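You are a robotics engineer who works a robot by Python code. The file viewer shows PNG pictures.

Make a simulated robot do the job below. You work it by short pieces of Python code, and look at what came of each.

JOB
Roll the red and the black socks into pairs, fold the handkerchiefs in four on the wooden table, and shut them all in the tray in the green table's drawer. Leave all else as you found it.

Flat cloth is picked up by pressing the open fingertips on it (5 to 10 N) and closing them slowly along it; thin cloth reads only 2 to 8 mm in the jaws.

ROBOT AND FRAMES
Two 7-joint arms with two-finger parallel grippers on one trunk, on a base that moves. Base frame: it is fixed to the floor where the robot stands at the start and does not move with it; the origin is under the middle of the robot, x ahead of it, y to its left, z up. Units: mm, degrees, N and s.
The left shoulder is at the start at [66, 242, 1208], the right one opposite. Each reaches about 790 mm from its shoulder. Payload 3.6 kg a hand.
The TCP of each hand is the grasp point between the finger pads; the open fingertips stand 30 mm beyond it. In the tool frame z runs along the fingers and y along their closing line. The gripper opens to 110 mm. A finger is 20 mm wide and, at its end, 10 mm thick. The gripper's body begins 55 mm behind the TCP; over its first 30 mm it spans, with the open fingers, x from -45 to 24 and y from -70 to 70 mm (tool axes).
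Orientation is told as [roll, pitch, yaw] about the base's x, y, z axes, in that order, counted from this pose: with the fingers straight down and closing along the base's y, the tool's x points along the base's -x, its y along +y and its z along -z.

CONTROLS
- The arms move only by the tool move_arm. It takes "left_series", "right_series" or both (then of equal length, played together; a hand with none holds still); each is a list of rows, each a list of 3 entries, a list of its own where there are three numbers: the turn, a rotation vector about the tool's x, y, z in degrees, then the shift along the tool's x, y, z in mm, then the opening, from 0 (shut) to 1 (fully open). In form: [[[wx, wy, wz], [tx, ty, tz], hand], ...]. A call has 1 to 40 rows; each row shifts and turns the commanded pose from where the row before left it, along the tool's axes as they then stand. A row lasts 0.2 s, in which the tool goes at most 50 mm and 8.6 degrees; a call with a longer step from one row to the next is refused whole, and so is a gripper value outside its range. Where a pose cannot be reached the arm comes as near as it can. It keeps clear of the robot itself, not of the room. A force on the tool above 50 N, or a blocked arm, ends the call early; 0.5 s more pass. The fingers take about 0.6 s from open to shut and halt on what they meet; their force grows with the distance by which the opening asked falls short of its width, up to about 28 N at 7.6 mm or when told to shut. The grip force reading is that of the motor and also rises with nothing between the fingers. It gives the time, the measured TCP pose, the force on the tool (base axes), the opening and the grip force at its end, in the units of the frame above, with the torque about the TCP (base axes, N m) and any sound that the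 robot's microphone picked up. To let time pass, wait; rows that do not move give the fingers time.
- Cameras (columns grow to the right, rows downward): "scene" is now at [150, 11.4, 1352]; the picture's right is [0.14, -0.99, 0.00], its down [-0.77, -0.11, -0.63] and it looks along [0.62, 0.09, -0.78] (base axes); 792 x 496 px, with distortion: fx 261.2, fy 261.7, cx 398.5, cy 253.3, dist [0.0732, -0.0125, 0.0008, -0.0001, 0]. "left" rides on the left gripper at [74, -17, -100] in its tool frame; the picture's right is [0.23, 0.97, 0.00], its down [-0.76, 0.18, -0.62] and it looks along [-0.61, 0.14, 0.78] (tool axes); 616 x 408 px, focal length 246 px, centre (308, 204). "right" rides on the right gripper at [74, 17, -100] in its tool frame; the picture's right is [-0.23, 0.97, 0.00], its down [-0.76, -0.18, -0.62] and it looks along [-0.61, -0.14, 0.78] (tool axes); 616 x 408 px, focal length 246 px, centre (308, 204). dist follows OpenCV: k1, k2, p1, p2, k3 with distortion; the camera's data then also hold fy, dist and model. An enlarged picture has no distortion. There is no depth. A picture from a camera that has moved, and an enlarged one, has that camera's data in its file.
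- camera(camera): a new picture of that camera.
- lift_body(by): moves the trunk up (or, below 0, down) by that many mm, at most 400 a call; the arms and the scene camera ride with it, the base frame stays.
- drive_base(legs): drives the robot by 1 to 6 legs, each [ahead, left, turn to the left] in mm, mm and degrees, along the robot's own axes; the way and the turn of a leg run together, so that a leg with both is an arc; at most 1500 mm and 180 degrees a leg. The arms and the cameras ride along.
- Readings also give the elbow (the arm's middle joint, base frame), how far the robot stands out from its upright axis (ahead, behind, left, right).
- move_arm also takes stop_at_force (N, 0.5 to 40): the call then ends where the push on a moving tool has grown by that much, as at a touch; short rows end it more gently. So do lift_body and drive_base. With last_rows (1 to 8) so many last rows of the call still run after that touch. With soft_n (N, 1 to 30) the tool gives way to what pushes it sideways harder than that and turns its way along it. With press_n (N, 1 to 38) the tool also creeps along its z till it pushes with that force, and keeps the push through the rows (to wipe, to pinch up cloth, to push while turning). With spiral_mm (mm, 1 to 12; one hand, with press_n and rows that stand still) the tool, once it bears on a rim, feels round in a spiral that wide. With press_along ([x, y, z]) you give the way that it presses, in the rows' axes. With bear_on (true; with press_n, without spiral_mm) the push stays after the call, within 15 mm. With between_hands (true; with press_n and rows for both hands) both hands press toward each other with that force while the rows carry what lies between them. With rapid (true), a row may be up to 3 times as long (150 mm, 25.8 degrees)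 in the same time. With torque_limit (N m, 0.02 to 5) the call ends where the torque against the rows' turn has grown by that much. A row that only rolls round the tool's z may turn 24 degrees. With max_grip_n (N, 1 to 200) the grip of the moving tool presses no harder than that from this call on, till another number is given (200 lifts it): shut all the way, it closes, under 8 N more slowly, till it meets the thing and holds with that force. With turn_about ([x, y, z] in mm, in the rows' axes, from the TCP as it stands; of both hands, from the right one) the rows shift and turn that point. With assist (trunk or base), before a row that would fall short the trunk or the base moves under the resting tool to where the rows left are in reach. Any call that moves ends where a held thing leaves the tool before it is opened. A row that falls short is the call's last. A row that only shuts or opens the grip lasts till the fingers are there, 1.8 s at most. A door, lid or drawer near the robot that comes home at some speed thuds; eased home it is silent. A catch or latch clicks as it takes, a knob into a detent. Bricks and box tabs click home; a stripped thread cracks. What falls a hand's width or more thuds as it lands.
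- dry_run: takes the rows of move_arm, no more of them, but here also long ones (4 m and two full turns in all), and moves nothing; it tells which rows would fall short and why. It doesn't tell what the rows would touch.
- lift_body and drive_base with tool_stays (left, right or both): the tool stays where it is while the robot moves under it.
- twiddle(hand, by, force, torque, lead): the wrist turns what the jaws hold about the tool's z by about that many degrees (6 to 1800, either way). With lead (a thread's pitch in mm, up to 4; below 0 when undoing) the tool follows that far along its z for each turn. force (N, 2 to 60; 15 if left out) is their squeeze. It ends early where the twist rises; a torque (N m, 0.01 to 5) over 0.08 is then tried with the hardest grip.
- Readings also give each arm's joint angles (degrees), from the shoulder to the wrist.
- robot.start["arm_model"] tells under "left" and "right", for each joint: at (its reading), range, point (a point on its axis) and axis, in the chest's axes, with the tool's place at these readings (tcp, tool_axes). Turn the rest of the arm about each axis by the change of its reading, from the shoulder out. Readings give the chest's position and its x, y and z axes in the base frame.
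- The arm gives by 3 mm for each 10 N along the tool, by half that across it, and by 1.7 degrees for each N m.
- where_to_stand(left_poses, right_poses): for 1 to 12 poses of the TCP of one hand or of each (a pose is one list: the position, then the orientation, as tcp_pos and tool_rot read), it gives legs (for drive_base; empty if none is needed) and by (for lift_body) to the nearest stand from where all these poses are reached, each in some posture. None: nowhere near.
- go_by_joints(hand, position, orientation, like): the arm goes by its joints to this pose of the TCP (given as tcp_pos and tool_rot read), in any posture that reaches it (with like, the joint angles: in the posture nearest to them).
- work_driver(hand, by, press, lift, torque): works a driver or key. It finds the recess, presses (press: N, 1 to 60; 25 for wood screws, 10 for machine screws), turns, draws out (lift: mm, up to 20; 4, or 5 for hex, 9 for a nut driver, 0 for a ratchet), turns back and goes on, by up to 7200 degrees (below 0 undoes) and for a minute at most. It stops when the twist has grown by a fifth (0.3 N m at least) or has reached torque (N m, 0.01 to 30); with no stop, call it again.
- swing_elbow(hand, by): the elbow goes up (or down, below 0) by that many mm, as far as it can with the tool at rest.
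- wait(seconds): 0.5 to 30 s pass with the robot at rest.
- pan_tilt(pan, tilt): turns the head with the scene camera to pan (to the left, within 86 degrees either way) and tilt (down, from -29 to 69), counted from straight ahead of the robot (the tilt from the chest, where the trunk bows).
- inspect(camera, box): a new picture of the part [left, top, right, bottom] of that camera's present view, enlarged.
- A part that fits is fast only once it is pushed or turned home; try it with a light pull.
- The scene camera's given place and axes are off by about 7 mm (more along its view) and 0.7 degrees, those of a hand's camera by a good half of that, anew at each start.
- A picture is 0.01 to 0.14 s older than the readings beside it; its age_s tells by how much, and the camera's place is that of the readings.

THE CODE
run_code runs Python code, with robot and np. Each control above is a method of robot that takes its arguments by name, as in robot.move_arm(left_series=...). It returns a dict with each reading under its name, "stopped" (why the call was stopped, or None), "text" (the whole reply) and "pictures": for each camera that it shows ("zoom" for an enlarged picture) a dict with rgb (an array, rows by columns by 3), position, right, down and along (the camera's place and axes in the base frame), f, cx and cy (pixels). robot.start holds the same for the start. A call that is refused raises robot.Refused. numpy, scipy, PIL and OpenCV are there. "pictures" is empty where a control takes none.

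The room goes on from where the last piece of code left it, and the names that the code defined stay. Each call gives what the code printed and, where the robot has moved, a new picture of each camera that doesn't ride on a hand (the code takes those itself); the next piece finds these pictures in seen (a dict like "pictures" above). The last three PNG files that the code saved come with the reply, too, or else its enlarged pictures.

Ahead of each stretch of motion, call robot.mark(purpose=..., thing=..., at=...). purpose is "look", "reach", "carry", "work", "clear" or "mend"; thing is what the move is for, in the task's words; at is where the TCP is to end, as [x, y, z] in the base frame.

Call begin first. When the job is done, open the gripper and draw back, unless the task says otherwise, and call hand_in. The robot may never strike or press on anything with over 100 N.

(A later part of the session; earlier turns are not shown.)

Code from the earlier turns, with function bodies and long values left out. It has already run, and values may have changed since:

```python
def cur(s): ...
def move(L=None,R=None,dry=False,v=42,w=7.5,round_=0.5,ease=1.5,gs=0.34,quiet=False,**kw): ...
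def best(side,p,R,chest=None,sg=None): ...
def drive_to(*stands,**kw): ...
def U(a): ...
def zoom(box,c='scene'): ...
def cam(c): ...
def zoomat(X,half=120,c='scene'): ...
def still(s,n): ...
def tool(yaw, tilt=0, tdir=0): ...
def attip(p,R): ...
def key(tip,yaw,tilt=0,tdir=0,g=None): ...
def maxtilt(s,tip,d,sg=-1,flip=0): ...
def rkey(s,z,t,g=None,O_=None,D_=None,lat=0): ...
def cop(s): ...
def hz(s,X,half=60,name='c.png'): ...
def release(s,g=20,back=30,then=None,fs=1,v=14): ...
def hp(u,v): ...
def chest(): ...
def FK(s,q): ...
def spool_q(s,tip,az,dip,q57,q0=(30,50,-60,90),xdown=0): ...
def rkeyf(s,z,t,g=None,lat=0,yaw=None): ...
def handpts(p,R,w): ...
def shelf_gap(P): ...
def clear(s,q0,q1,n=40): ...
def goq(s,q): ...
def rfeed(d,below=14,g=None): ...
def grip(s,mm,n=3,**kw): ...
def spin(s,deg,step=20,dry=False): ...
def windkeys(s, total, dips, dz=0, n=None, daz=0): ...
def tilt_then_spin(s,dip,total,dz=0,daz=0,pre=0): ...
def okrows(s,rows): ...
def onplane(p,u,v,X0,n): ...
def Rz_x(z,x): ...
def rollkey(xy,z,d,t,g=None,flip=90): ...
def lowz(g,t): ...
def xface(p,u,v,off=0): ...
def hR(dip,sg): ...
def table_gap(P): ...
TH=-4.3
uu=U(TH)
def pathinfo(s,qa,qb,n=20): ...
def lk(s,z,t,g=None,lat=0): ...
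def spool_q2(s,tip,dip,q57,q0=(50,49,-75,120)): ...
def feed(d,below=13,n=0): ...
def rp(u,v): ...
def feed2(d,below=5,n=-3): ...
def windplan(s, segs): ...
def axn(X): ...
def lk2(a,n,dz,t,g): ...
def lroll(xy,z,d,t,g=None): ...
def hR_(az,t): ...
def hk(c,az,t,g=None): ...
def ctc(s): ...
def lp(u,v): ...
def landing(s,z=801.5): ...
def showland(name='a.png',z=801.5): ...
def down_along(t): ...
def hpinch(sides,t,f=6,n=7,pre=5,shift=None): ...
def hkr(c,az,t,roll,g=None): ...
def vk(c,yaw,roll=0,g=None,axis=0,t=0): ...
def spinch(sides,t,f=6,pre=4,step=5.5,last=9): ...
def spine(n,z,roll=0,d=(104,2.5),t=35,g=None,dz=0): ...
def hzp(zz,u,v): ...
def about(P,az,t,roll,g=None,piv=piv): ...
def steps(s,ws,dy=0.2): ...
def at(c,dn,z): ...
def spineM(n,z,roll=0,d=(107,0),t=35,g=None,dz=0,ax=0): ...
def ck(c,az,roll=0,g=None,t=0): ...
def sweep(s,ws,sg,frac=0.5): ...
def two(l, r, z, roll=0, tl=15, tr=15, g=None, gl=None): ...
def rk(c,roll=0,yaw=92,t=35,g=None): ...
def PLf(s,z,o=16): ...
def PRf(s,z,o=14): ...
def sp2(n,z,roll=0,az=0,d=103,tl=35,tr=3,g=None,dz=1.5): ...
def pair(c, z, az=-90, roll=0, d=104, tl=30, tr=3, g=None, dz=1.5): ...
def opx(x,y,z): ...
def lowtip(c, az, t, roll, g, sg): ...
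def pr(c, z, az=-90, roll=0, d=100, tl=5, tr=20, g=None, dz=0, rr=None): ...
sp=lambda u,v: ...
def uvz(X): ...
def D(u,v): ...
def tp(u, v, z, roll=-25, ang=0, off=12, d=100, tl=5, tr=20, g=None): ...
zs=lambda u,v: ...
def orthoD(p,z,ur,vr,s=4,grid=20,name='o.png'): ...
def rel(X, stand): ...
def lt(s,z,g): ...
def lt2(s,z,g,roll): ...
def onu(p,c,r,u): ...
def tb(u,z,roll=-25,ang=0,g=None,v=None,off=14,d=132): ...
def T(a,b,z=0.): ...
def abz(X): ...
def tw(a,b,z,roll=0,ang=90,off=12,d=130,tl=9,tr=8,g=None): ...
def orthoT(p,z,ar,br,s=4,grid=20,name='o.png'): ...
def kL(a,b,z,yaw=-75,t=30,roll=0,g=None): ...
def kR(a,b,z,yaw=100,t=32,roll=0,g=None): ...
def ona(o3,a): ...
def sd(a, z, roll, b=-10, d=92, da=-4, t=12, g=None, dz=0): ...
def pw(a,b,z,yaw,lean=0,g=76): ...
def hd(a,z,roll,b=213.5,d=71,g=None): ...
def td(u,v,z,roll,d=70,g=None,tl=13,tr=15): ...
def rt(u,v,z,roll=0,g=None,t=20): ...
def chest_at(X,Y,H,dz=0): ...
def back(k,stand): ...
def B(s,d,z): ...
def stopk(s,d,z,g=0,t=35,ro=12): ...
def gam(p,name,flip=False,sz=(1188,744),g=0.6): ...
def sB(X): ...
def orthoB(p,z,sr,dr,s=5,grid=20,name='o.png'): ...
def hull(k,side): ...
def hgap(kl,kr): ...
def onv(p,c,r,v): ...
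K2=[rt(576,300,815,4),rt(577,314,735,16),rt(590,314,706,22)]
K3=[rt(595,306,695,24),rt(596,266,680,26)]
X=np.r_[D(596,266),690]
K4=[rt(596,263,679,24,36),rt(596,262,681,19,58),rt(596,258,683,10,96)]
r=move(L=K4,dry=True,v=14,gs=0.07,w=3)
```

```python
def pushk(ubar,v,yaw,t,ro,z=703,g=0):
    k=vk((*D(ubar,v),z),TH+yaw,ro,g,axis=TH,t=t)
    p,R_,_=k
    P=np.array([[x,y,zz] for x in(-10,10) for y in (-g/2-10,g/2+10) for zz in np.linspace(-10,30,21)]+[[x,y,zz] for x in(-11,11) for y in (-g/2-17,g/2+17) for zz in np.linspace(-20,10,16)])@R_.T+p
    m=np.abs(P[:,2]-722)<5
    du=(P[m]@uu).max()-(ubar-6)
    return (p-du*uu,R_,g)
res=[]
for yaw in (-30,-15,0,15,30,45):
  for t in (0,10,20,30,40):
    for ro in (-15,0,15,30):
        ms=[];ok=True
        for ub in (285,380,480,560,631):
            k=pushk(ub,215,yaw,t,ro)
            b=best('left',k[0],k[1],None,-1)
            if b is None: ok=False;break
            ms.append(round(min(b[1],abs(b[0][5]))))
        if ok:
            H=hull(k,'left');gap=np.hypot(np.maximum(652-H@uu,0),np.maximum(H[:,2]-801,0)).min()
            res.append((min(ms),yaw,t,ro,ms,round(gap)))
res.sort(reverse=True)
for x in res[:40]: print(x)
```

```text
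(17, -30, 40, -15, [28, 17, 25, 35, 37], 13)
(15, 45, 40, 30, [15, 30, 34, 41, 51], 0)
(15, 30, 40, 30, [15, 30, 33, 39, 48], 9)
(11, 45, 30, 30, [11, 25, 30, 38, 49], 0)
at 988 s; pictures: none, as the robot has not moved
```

```python
for ub in (280,400):
    out=[]
    for yaw in (-60,-30,0,30,60):
      for t in (-10,5,20,35,50):
        for ro in (-15,0,15,30,45):
            k=pushk(ub,215,yaw,t,ro);b=best('left',k[0],k[1],None,-1)
            if b is not None: out.append((round(min(b[1],abs(b[0][5]))),yaw,t,ro,b[0].round().astype(int).tolist()))
    out.sort(reverse=True);print(ub,*out[:8],sep='\n')
for stand in [(130,-400,13),(60,-380,13),(20,-330,13),(0,-250,5)]:
    ch=chest_at(*stand);print(stand)
    for t in (20,30):
        o=[]
        for ub in (280,400,520,631):
            k=pushk(ub,215,0,t,0);b=best('left',k[0],k[1],ch,-1);o.append(None if b is None else (round(b[1]),round(b[0][5])))
        print('  ',t,o)
```

```text
280
(38, -30, 50, -15, [2, 78, -75, 47, -126, -102, -113])
(30, -30, 50, 0, [-30, 88, -49, 67, -125, -79, -142])
(29, 60, 50, 45, [-36, 16, 10, 91, -89, -64, 143])
(27, 0, 50, 45, [-27, 84, -64, 97, -50, -92, 145])
(26, 30, 35, 45, [-36, 75, -43, 108, -24, -101, 146])
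(26, 30, 20, 45, [-14, 84, -65, 118, -2, -101, 144])
(24, -60, 50, 0, [48, 80, -123, 48, -138, -99, -137])
(22, 60, 50, 30, [31, 69, -120, 104, 22, -142, -150])
400
(51, -30, -10, -15, [12, 86, -40, 92, 113, -73, -27])
(47, 30, -10, 0, [60, 89, -91, 97, 106, -68, 40])
(44, 0, -10, 0, [50, 88, -80, 100, 98, -71, 19])
(42, 0, -10, -15, [46, 84, -74, 86, 122, -77, -2])
(39, 60, 35, 45, [-20, 49, -25, 105, -23, -99, 133])
(39, 0, 50, 45, [8, 85, -81, 105, -45, -75, 125])
(39, -30, -10, 0, [-12, 88, -19, 105, 89, -70, -5])
(38, 60, 50, 30, [-26, 46, -18, 105, -35, -87, 134])
(130, -400, 13)
   20 [None, (46, -33), (62, -50), (53, -60)]
   30 [None, (46, -16), (59, -34), (60, -46)]
(60, -380, 13)
   20 [None, (51, -44), (68, -57), (17, -61)]
   30 [None, (50, -28), (69, -42), (37, -47)]
(20, -330, 13)
   20 [(34, -37), (49, -50), (67, -61), None]
   30 [(32, -37), (46, -35), (69, -47), (30, -48)]
(0, -250, 5)
   20 [None, (35, -54), (59, -60), (46, -63)]
   30 [None, (33, -38), (54, -47), (56, -48)]
at 988 s; pictures: none, as the robot has not moved
```

```python
SD=(20,-330,13)
pre=back(rt(262,225,835,0,0,28),SD);print(uvz(pre[0]))
pre=(pre[0],pre[1],40)
K5=[rt(586,258,742,5,98),rt(555,245,830,0,80,20),pre]
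r=move(L=K5,dry=True,v=[22,40,40])
if 'every row is in reach' not in r['text']:
    K5=[rt(586,258,742,5,98),rt(530,225,850,0,70,18)];r=move(L=K5,dry=True,v=[22,40])
if 'every row is in reach' in r['text']:
    move(L=K5,v=[22,40,40][:len(K5)])
    Zd=zoomat((*D(520,230),680),230,'scene');gam(Zd,'z.png',g=0.9)
    PL=cam('left');gam(PL,'a.png',True,(1232,816),g=0.9)
```

```text
[456.5 173.1 861.5]
10 rows: every row is in reach
L [468.0, 138.2, 861.9] [0.1, -28.0, -4.1] F [0.2, 0.0, -0.5] w 39.8 g 0.1 q [36, 110, -64, 125, 86, -25, 15] el [160, 145, 1220]
t 990.1 stopped None ["left joints allow a turn about the tool's z of: [360.0, -150.0]"]
at 990 s; pictures: scene, z.png, a.png
```

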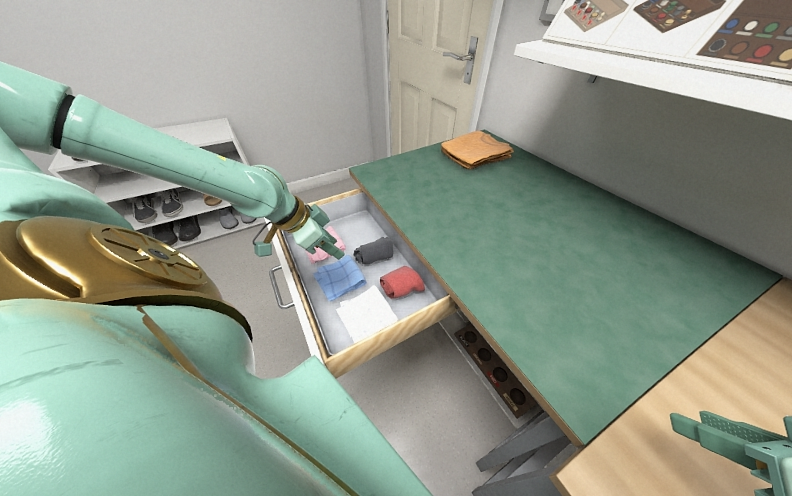

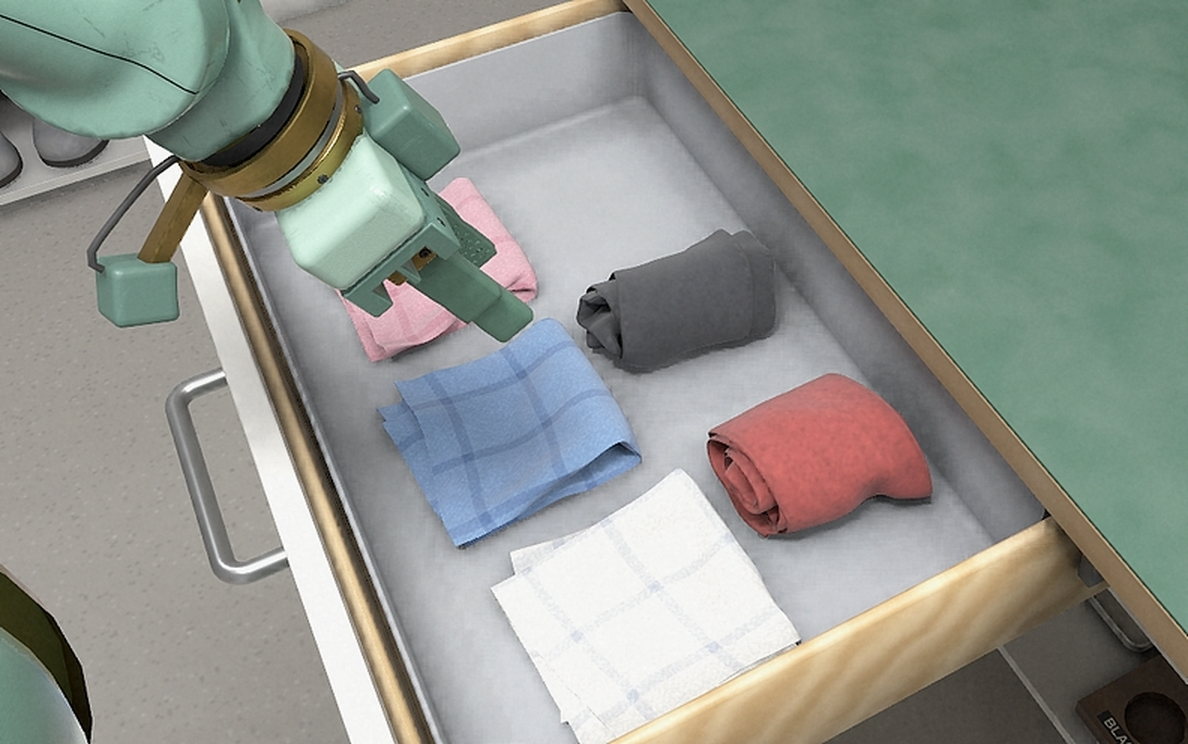

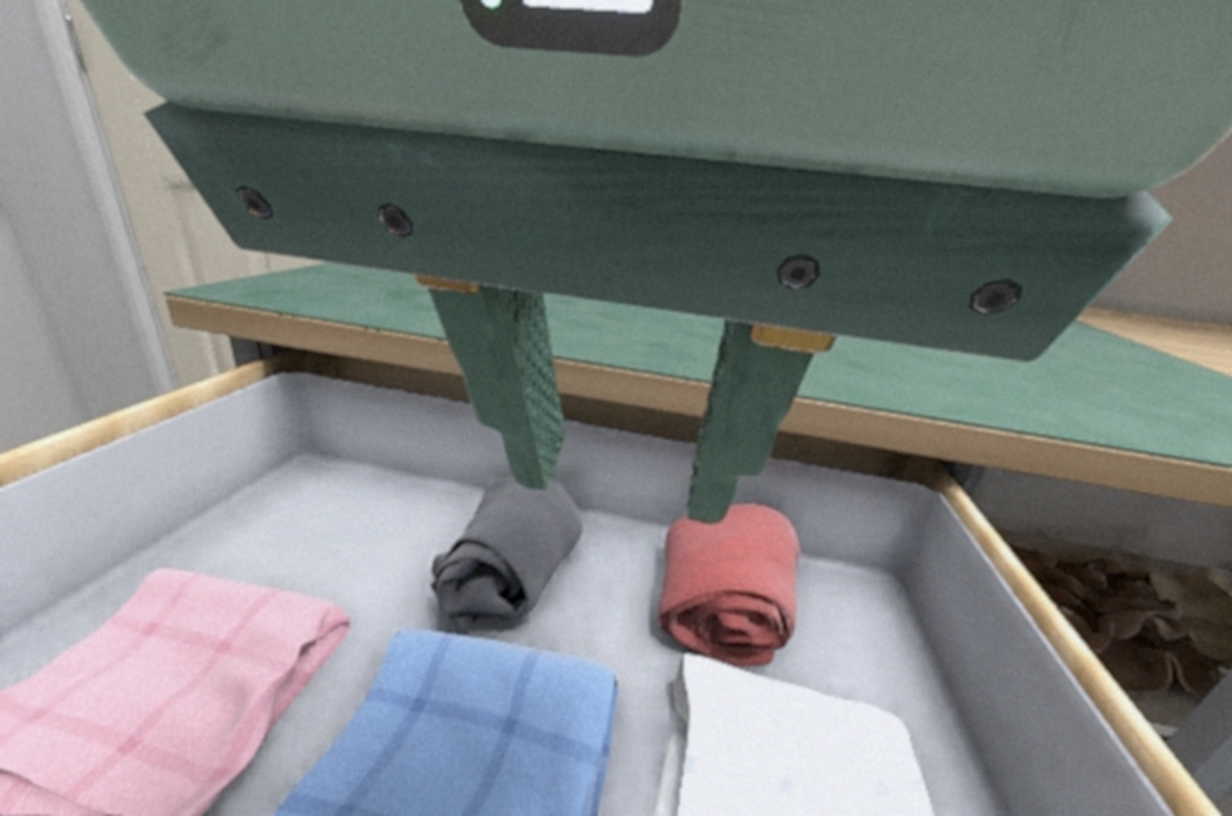

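```python
robot.mark(purpose='reach',thing="green table's drawer",at=[float(x) for x in pushk(285,225,0,28,0)[0]])
drive_to(SD)
print(uvz(ctc('left')))
Zd=zoomat((*D(500,230),700),260,'scene');gam(Zd,'z.png',g=0.9)
PL=cam('left');gam(PL,'a.png',True,(1232,816),g=0.9)
orthoD(PL,722,(240,400),(120,360),s=4,name='o.png')
```

```text
L [267.7, 205.5, 861.7] [0.1, -27.9, -4.5] F [0.3, -0.4, -0.5] w 39.8 g 0.0 q [36, 110, -64, 125, 86, -25, 15] el [-41, 215, 1220]
R [494.2, -387.8, 914.1] [5.2, -34.9, 58.8] F [0.8, -0.3, 0.3] w 29.0 g 0.1 q [29, 24, -12, 130, 98, -129, 41] el [299, -639, 875]
t 992.0 stopped None []
[17.7, -329.5, 13.1] [86.9, -313.4, 1142.2]
[256.7 225.  830.5]
at 992 s; pictures: scene, z.png, a.png, o.png
```

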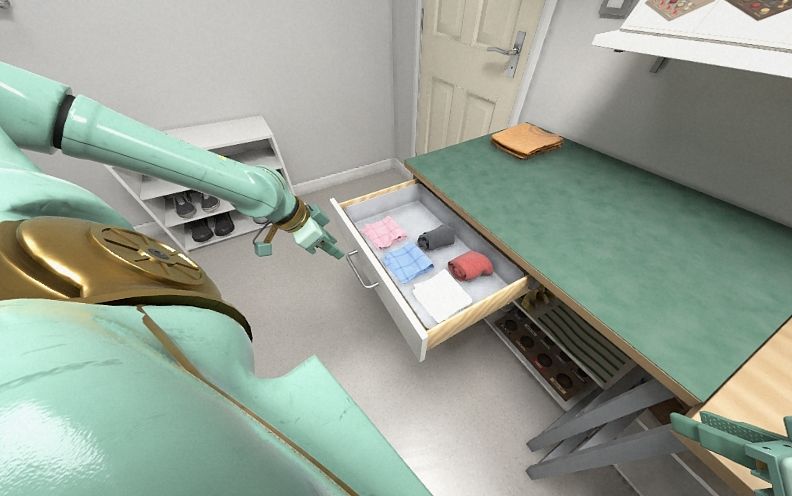

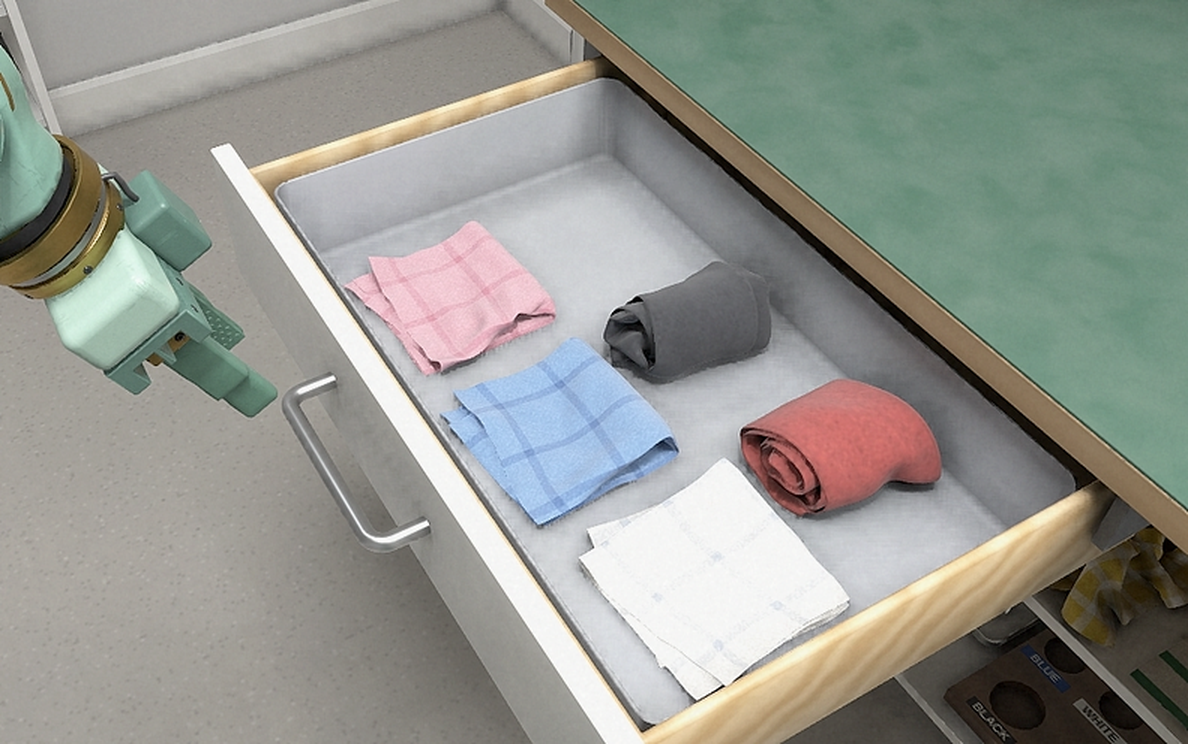

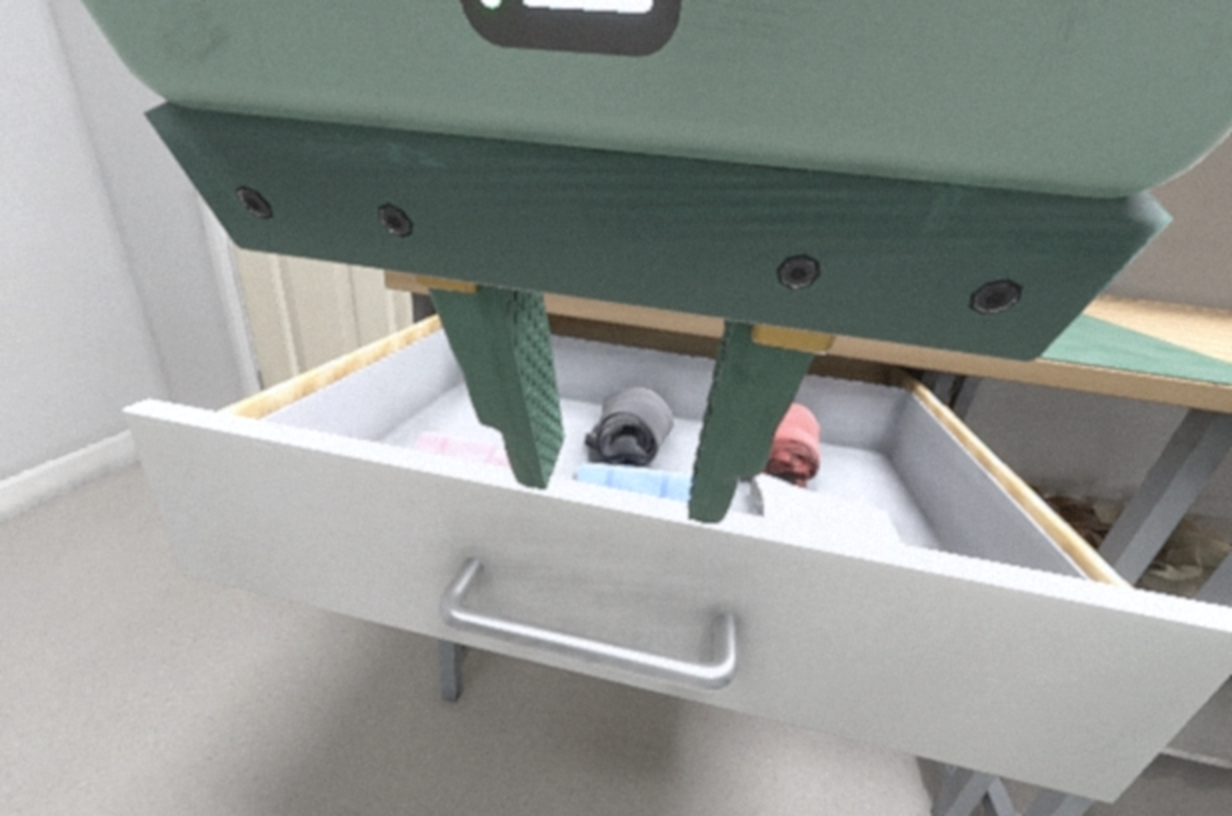

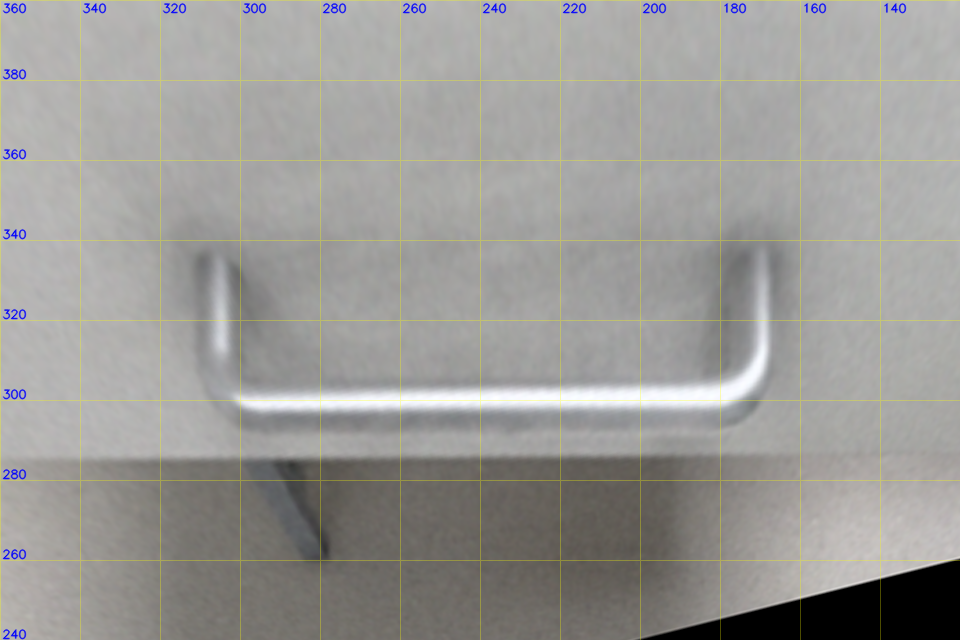

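```python
gam(zoomat((*D(465,385),668),85,'scene'),'a.png',g=1.1)
gam(zoomat((*D(600,190),685),110,'scene'),'b.png',g=0.75)
orthoD(Zd,666,(380,700),(-20,490),s=2.5,name='o.png')
Kp=[pushk(280,228,0,28,0,z=770,g=30),pushk(287,228,0,28,0,g=30),pushk(450,228,0,28,0,g=30),pushk(610,228,0,30,0,g=30),pushk(636,228,0,30,0,g=30)]
print([uvz(k[0]+30*k[1][:,2]) for k in Kp])
H=hull(Kp[-1],'left');print(np.hypot(np.maximum(652-H@uu,0),np.maximum(H[:,2]-801,0)).min())
r=move(L=Kp,dry=True)
```

```text
Traceback (most recent call last):
  File "code379", line 4, in <module>
    Kp=[pushk(280,228,0,28,0,z=770,g=30),pushk(287,228,0,28,0,g=30),pushk(450,228,0,28,0,g=30),pushk(610,228,0,30,0,g=30),pushk(636,228,0,30,0,g=30)]
        ~~~~~^^^^^^^^^^^^^^^^^^^^^^^^^^^
  File "code375", line 6, in pushk
    du=(P[m]@uu).max()-(ubar-6)
       ~~~~~~~~~~~~~^^
ValueError: zero-size array to reduction operation maximum which has no identity
at 992 s; pictures: a.png, b.png, o.png
```

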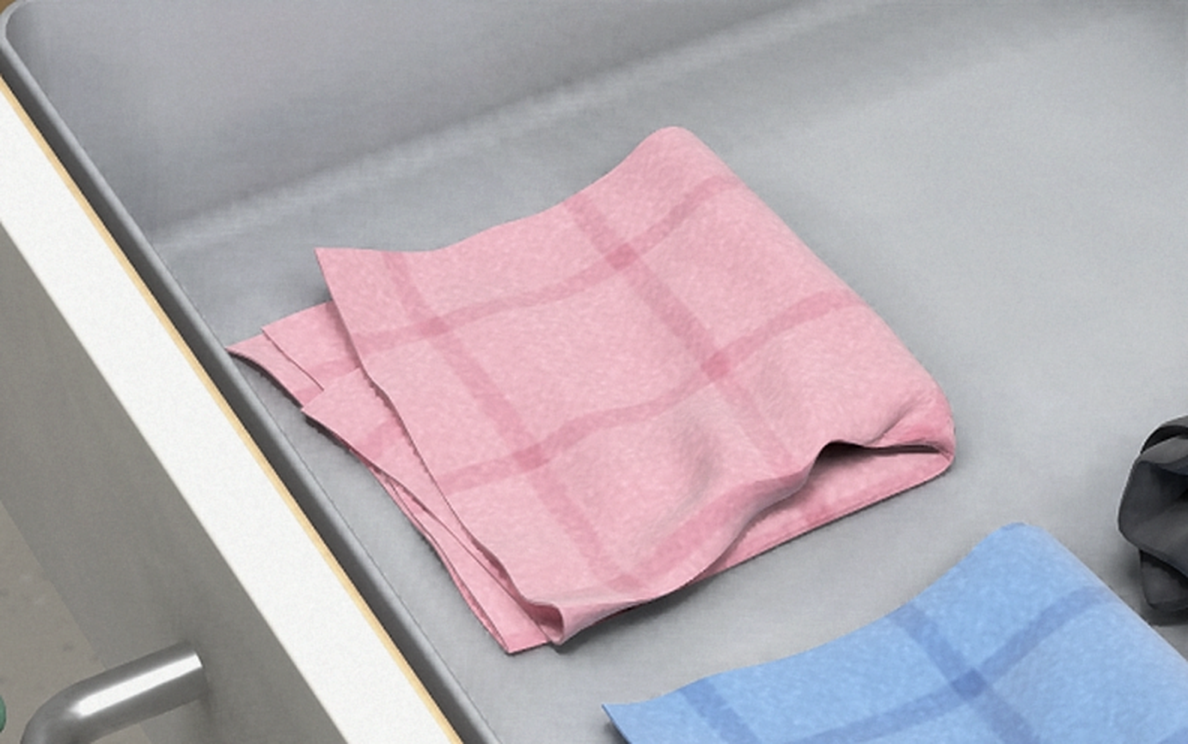

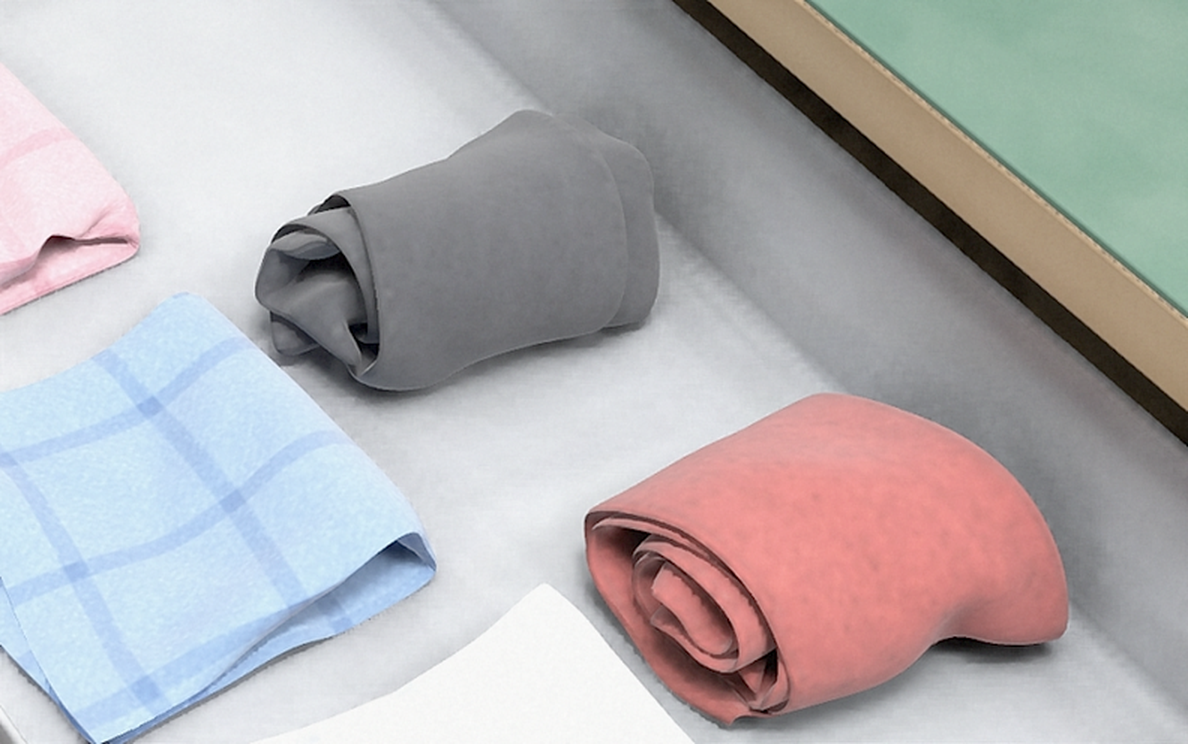

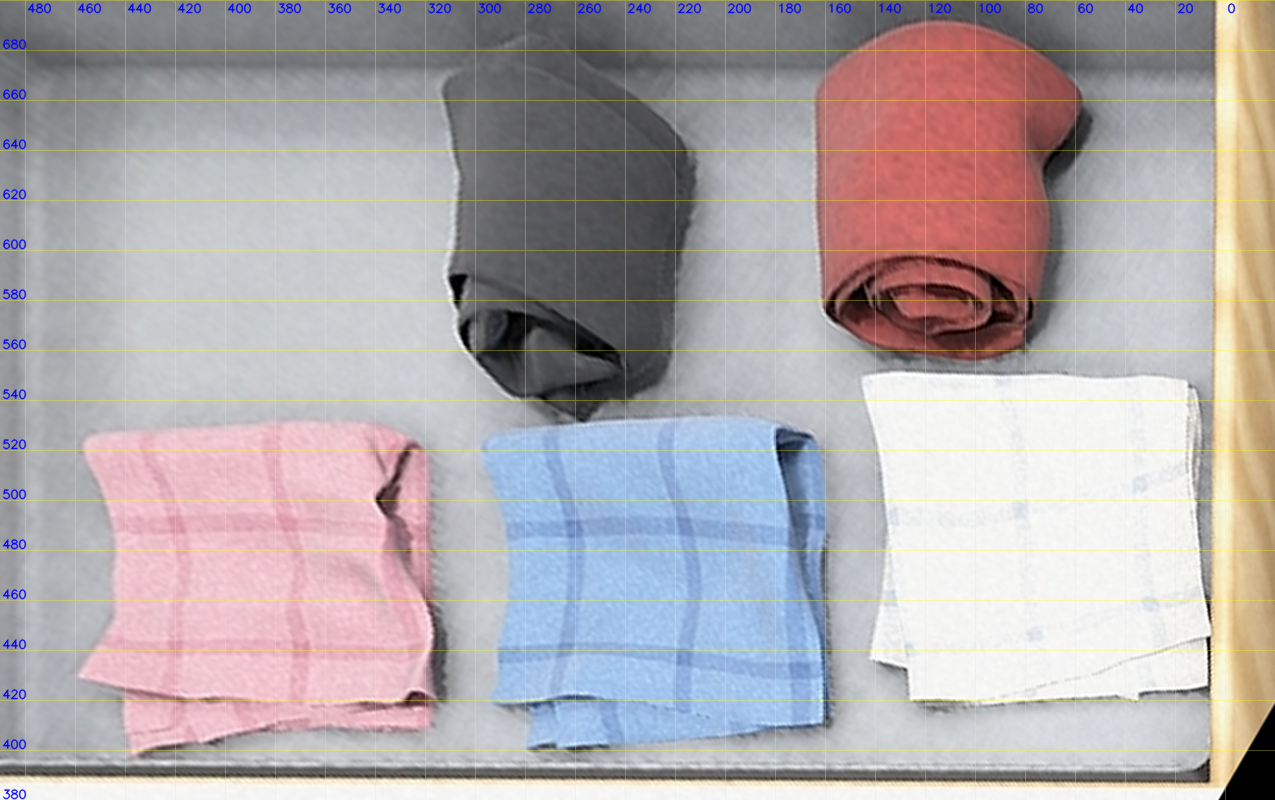

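```python
k1=pushk(284,228,0,28,0,g=30)
Kp=[(k1[0]-12*uu+[0,0,40],k1[1],30),k1,pushk(310,228,0,28,0,g=30),pushk(480,228,0,28,0,g=30),pushk(600,228,0,30,0,g=30)]
Ke=[pushk(637,228,0,30,0,g=30)]
print([uvz(k[0]+30*k[1][:,2]).tolist() for k in Kp+Ke])
H=hull(Ke[0],'left');print(np.hypot(np.maximum(652-H@uu,0),np.maximum(H[:,2]-801,0)).min())
vs=[35,20,9,24,22]
r=move(L=Kp+Ke,dry=True,v=vs+[20],round_=0.3)
if 'every row is in reach' in r['text']:
    robot.mark(purpose='work',thing="green table's drawer",at=[float(x) for x in Ke[0][0]])
    move(L=Kp,v=vs,round_=0.3,ease=3)
    gam(zoomat((*D(640,230),740),260,'scene'),'z.png',g=0.9)
    PL=cam('left');gam(PL,'a.png',True,(1232,816),g=0.9)
```

```text
[[262.8, 228.0, 743.0], [274.8, 228.0, 703.0], [300.8, 228.0, 703.0], [470.8, 228.0, 703.0], [591.3, 228.0, 703.0], [628.3, 228.0, 703.0]]
14.133974596215694
24 rows: every row is in reach
L [591.9, 184.2, 728.6] [-0.3, -29.7, -3.9] F [-2.4, -0.4, -3.6] w 30.5 g 0.0 q [65, 37, -65, 47, 88, -50, 0] el [230, 138, 993]
t 997.2 stopped None ["left joints allow a turn about the tool's z of: [170.0, -170.0]"]
at 997 s; pictures: scene, z.png, a.png
```

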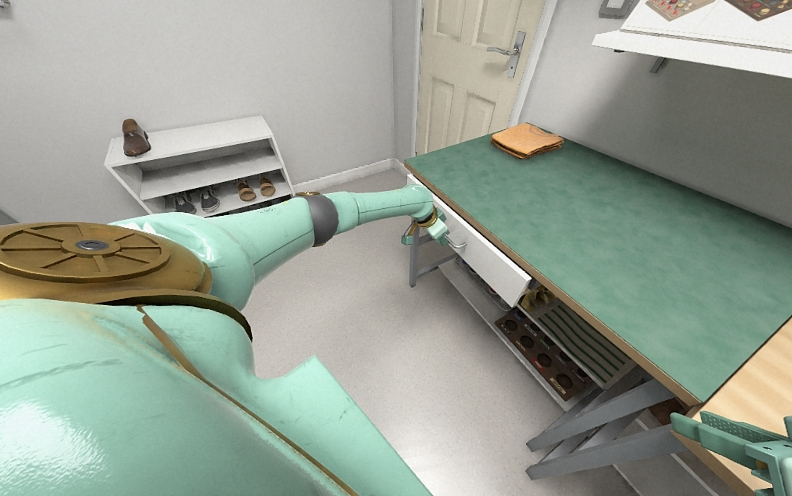

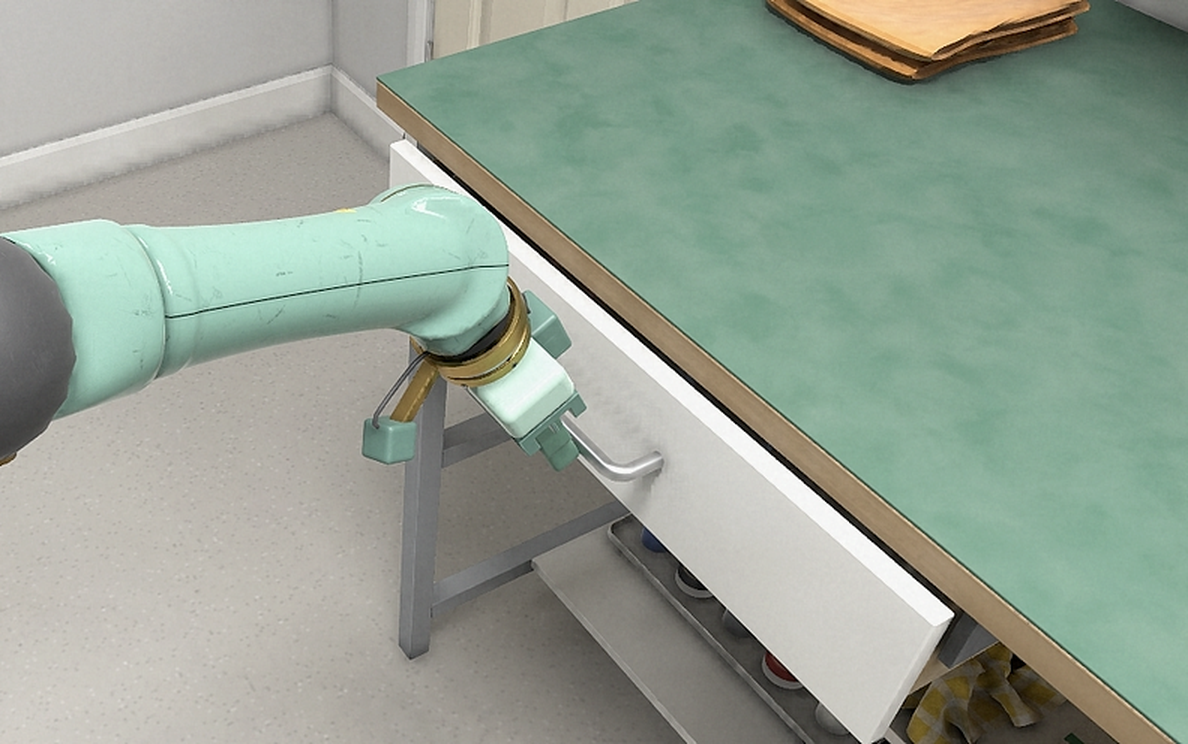

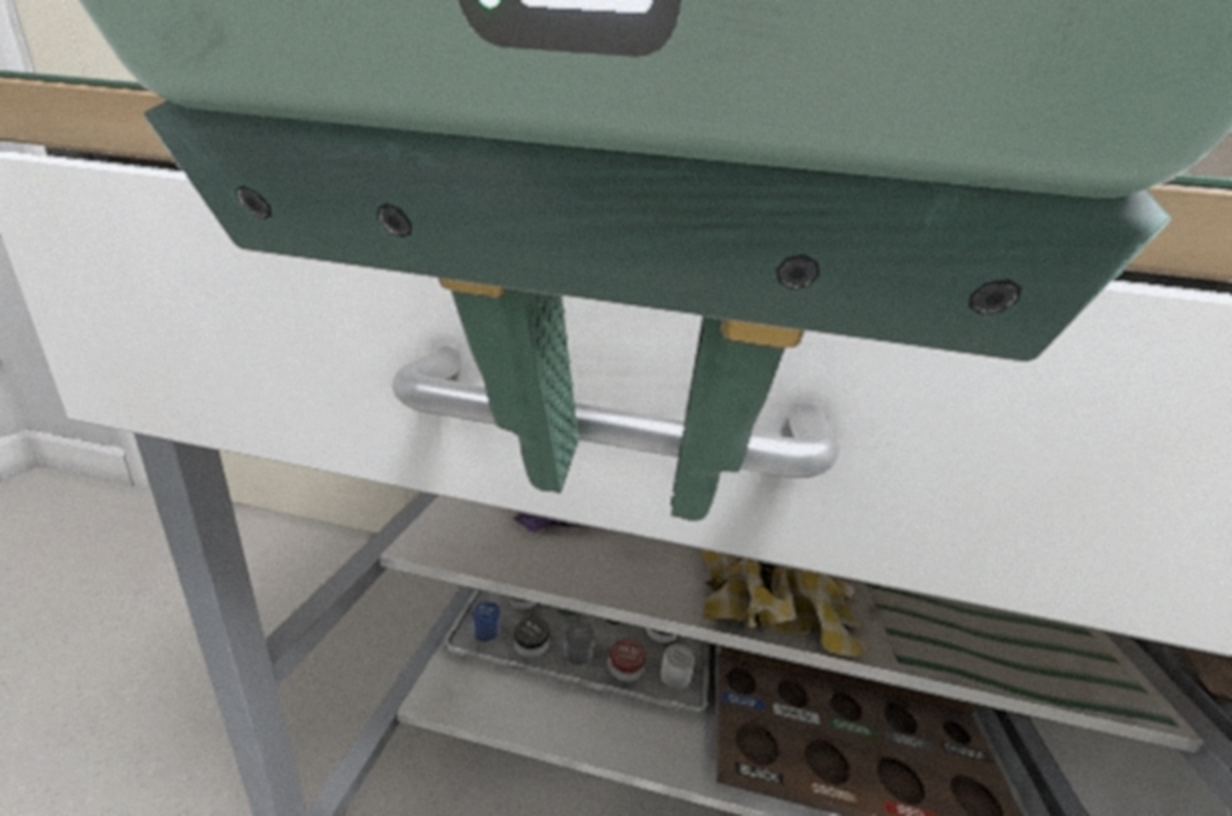

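```python
def zbox(x0,y0,x1,y1,name):
    zz=zoom([616-x1/2,408-y1/2,616-x0/2,408-y0/2],'left');gam(zz,name,True,(1078,714),g=0.7);return zz
z1=zbox(440,440,680,600,'a.png');z2=zbox(660,500,930,680,'b.png');z3=zbox(830,520,1230,785,'c.png')
```

```text
at 997 s; pictures: a.png, b.png, c.png
```

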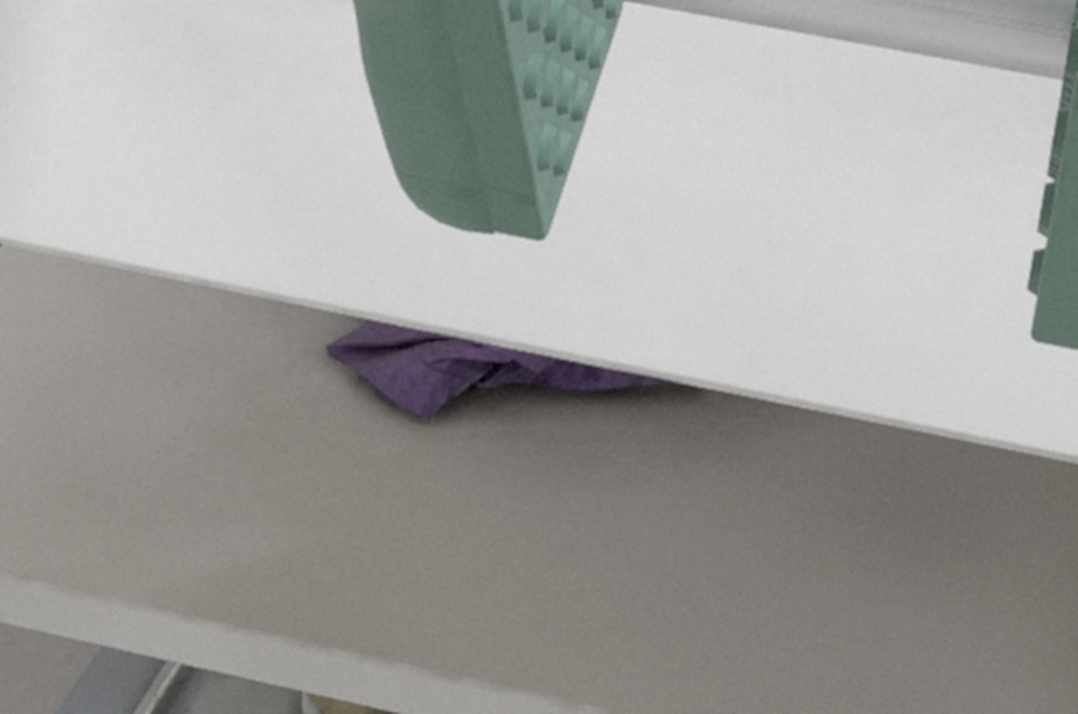

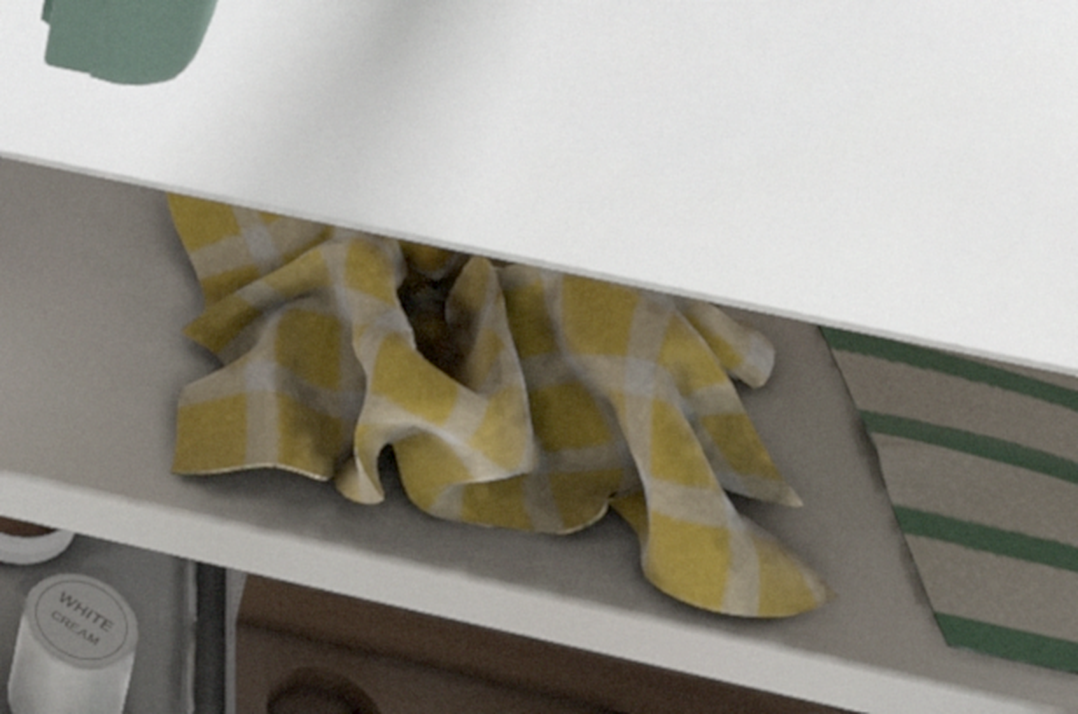

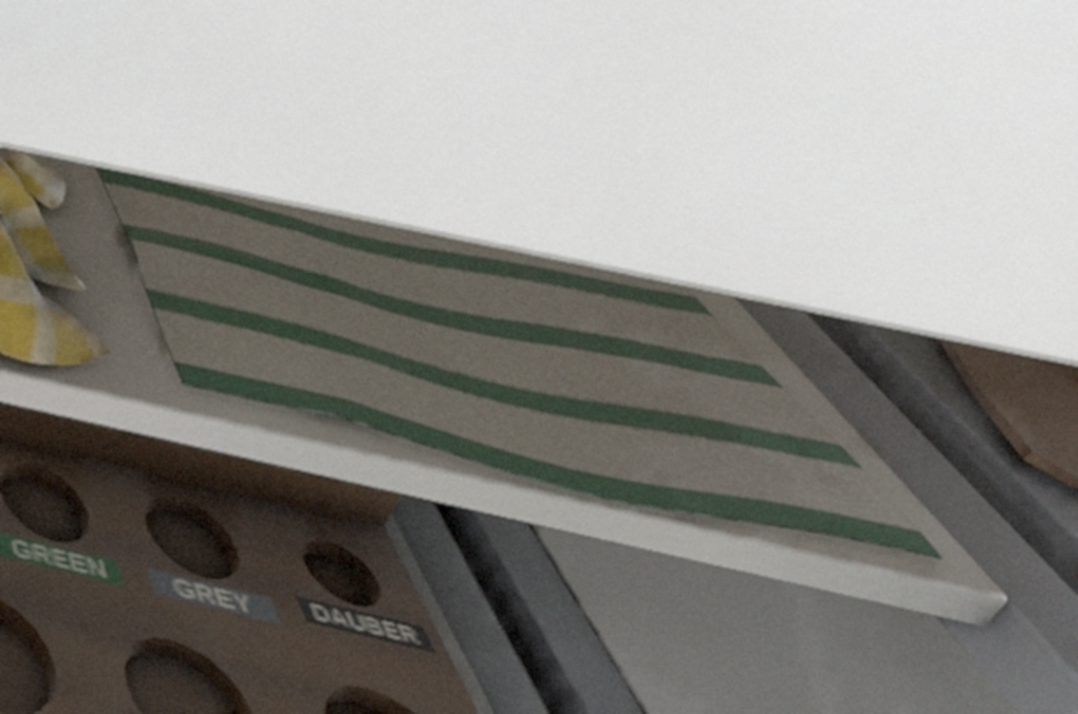

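```python
move(L=Ke,v=4,stop_at_force=7)
print(uvz(cur('left')[0]+30*cur('left')[1][:,2]))
gam(zoomat((*D(660,100),740),220,'scene'),'z.png',g=0.9)
PL=cam('left');orthoD(PL,722,(580,720),(120,360),s=4,name='o.png')
```

```text
L [619.2, 182.3, 728.6] [0.0, -29.7, -4.2] F [-3.2, 0.6, -3.1] w 30.8 g 0.4 q [69, 28, -62, 31, 91, -51, -11] el [268, 102, 997]
t 999.9 stopped stopped in row 10 (left hand): the force on the tool changed by as much as was asked; the commanded pose now lies on the row's line, as far along as the tool got ["left joints allow a turn about the tool's z of: [160.0, -180.0]", 'heard: thud', "stopped in row 10 (left hand): the force on the tool changed by as much as was asked; the commanded pose now lies on the row's line, as far along as the tool got"]
[618.7 228.2 702.5]
at 1000 s; pictures: scene, z.png, o.png
```

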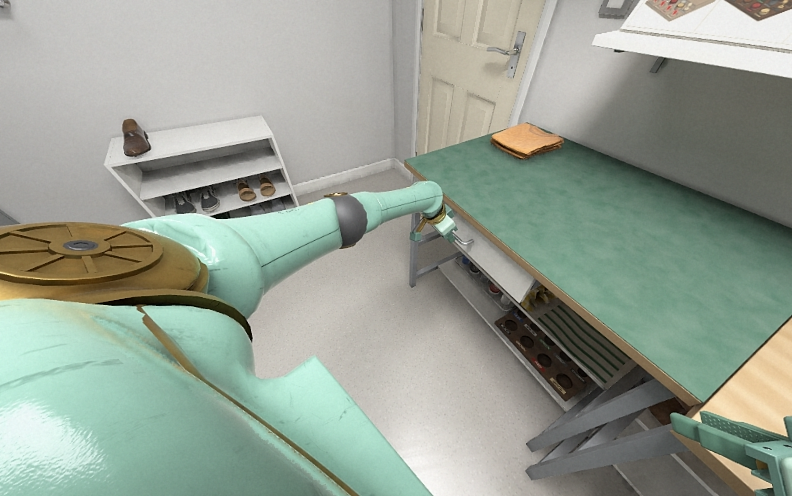

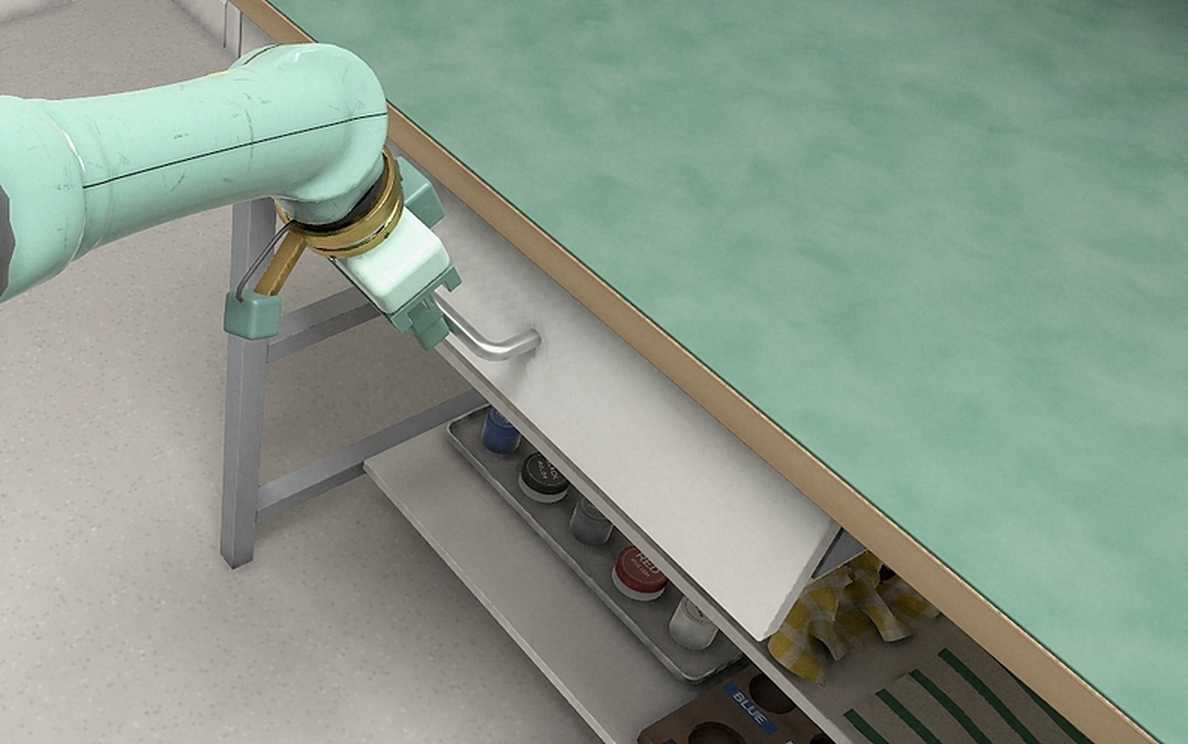

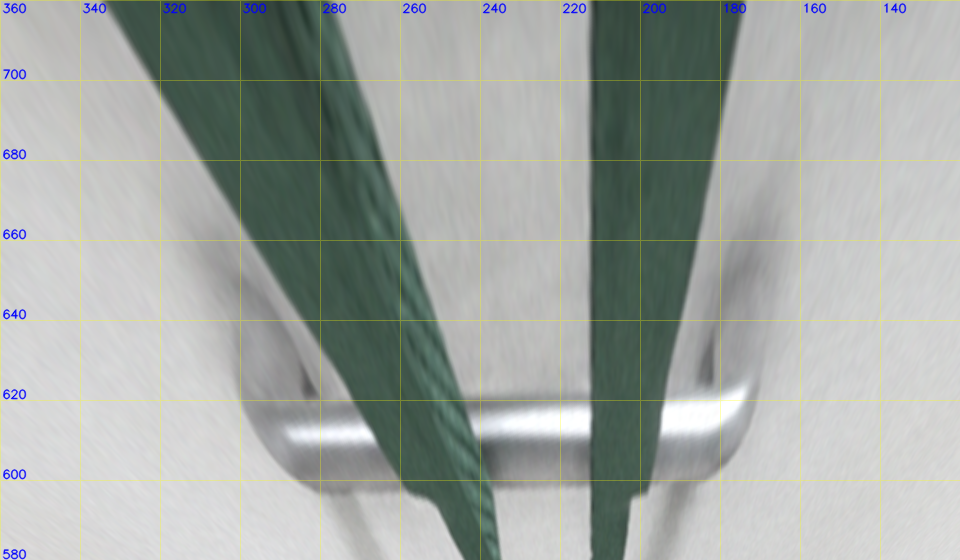

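```python
p,R_=cur('left');pR,RR=cur('right')
KL=[(p-45*uu+[0,0,5],R_,50),rt(440,170,830,0,110,22)];KR=[(pR,RR,50),(pR,RR,110)]
r=move(KL,KR,dry=True,v=[25,42])
if 'every row is in reach' in r['text']:
    robot.mark(purpose='clear',thing="green table's drawer",at=[float(x) for x in KL[-1][0]])
    move(KL,KR,v=[25,42])
    Zf=zoomat((*D(660,200),740),300,'scene');gam(Zf,'z.png',g=0.9)
    PL=cam('left');gam(PL,'a.png',True,(1232,816),g=0.9)
    orthoD(PL,722,(580,720),(120,360),s=4,name='o.png')
```

```text
8 rows: every row is in reach
L [438.7, 137.8, 856.7] [0.2, -22.5, -4.7] F [0.4, -0.3, -0.7] w 110.0 g 0.0 q [64, 71, -66, 109, 88, -74, 42] el [92, 230, 1072]
R [494.3, -388.0, 914.4] [5.1, -34.7, 58.9] F [0.4, 0.1, 0.3] w 110.0 g 0.1 q [29, 25, -12, 130, 98, -129, 41] el [300, -641, 876]
t 1002.1 stopped None ["left joints allow a turn about the tool's z of: [210.0, -130.0]", "right joints allow a turn about the tool's z of: [130.0, -220.0]"]
at 1002 s; pictures: scene, z.png, a.png, o.png
```

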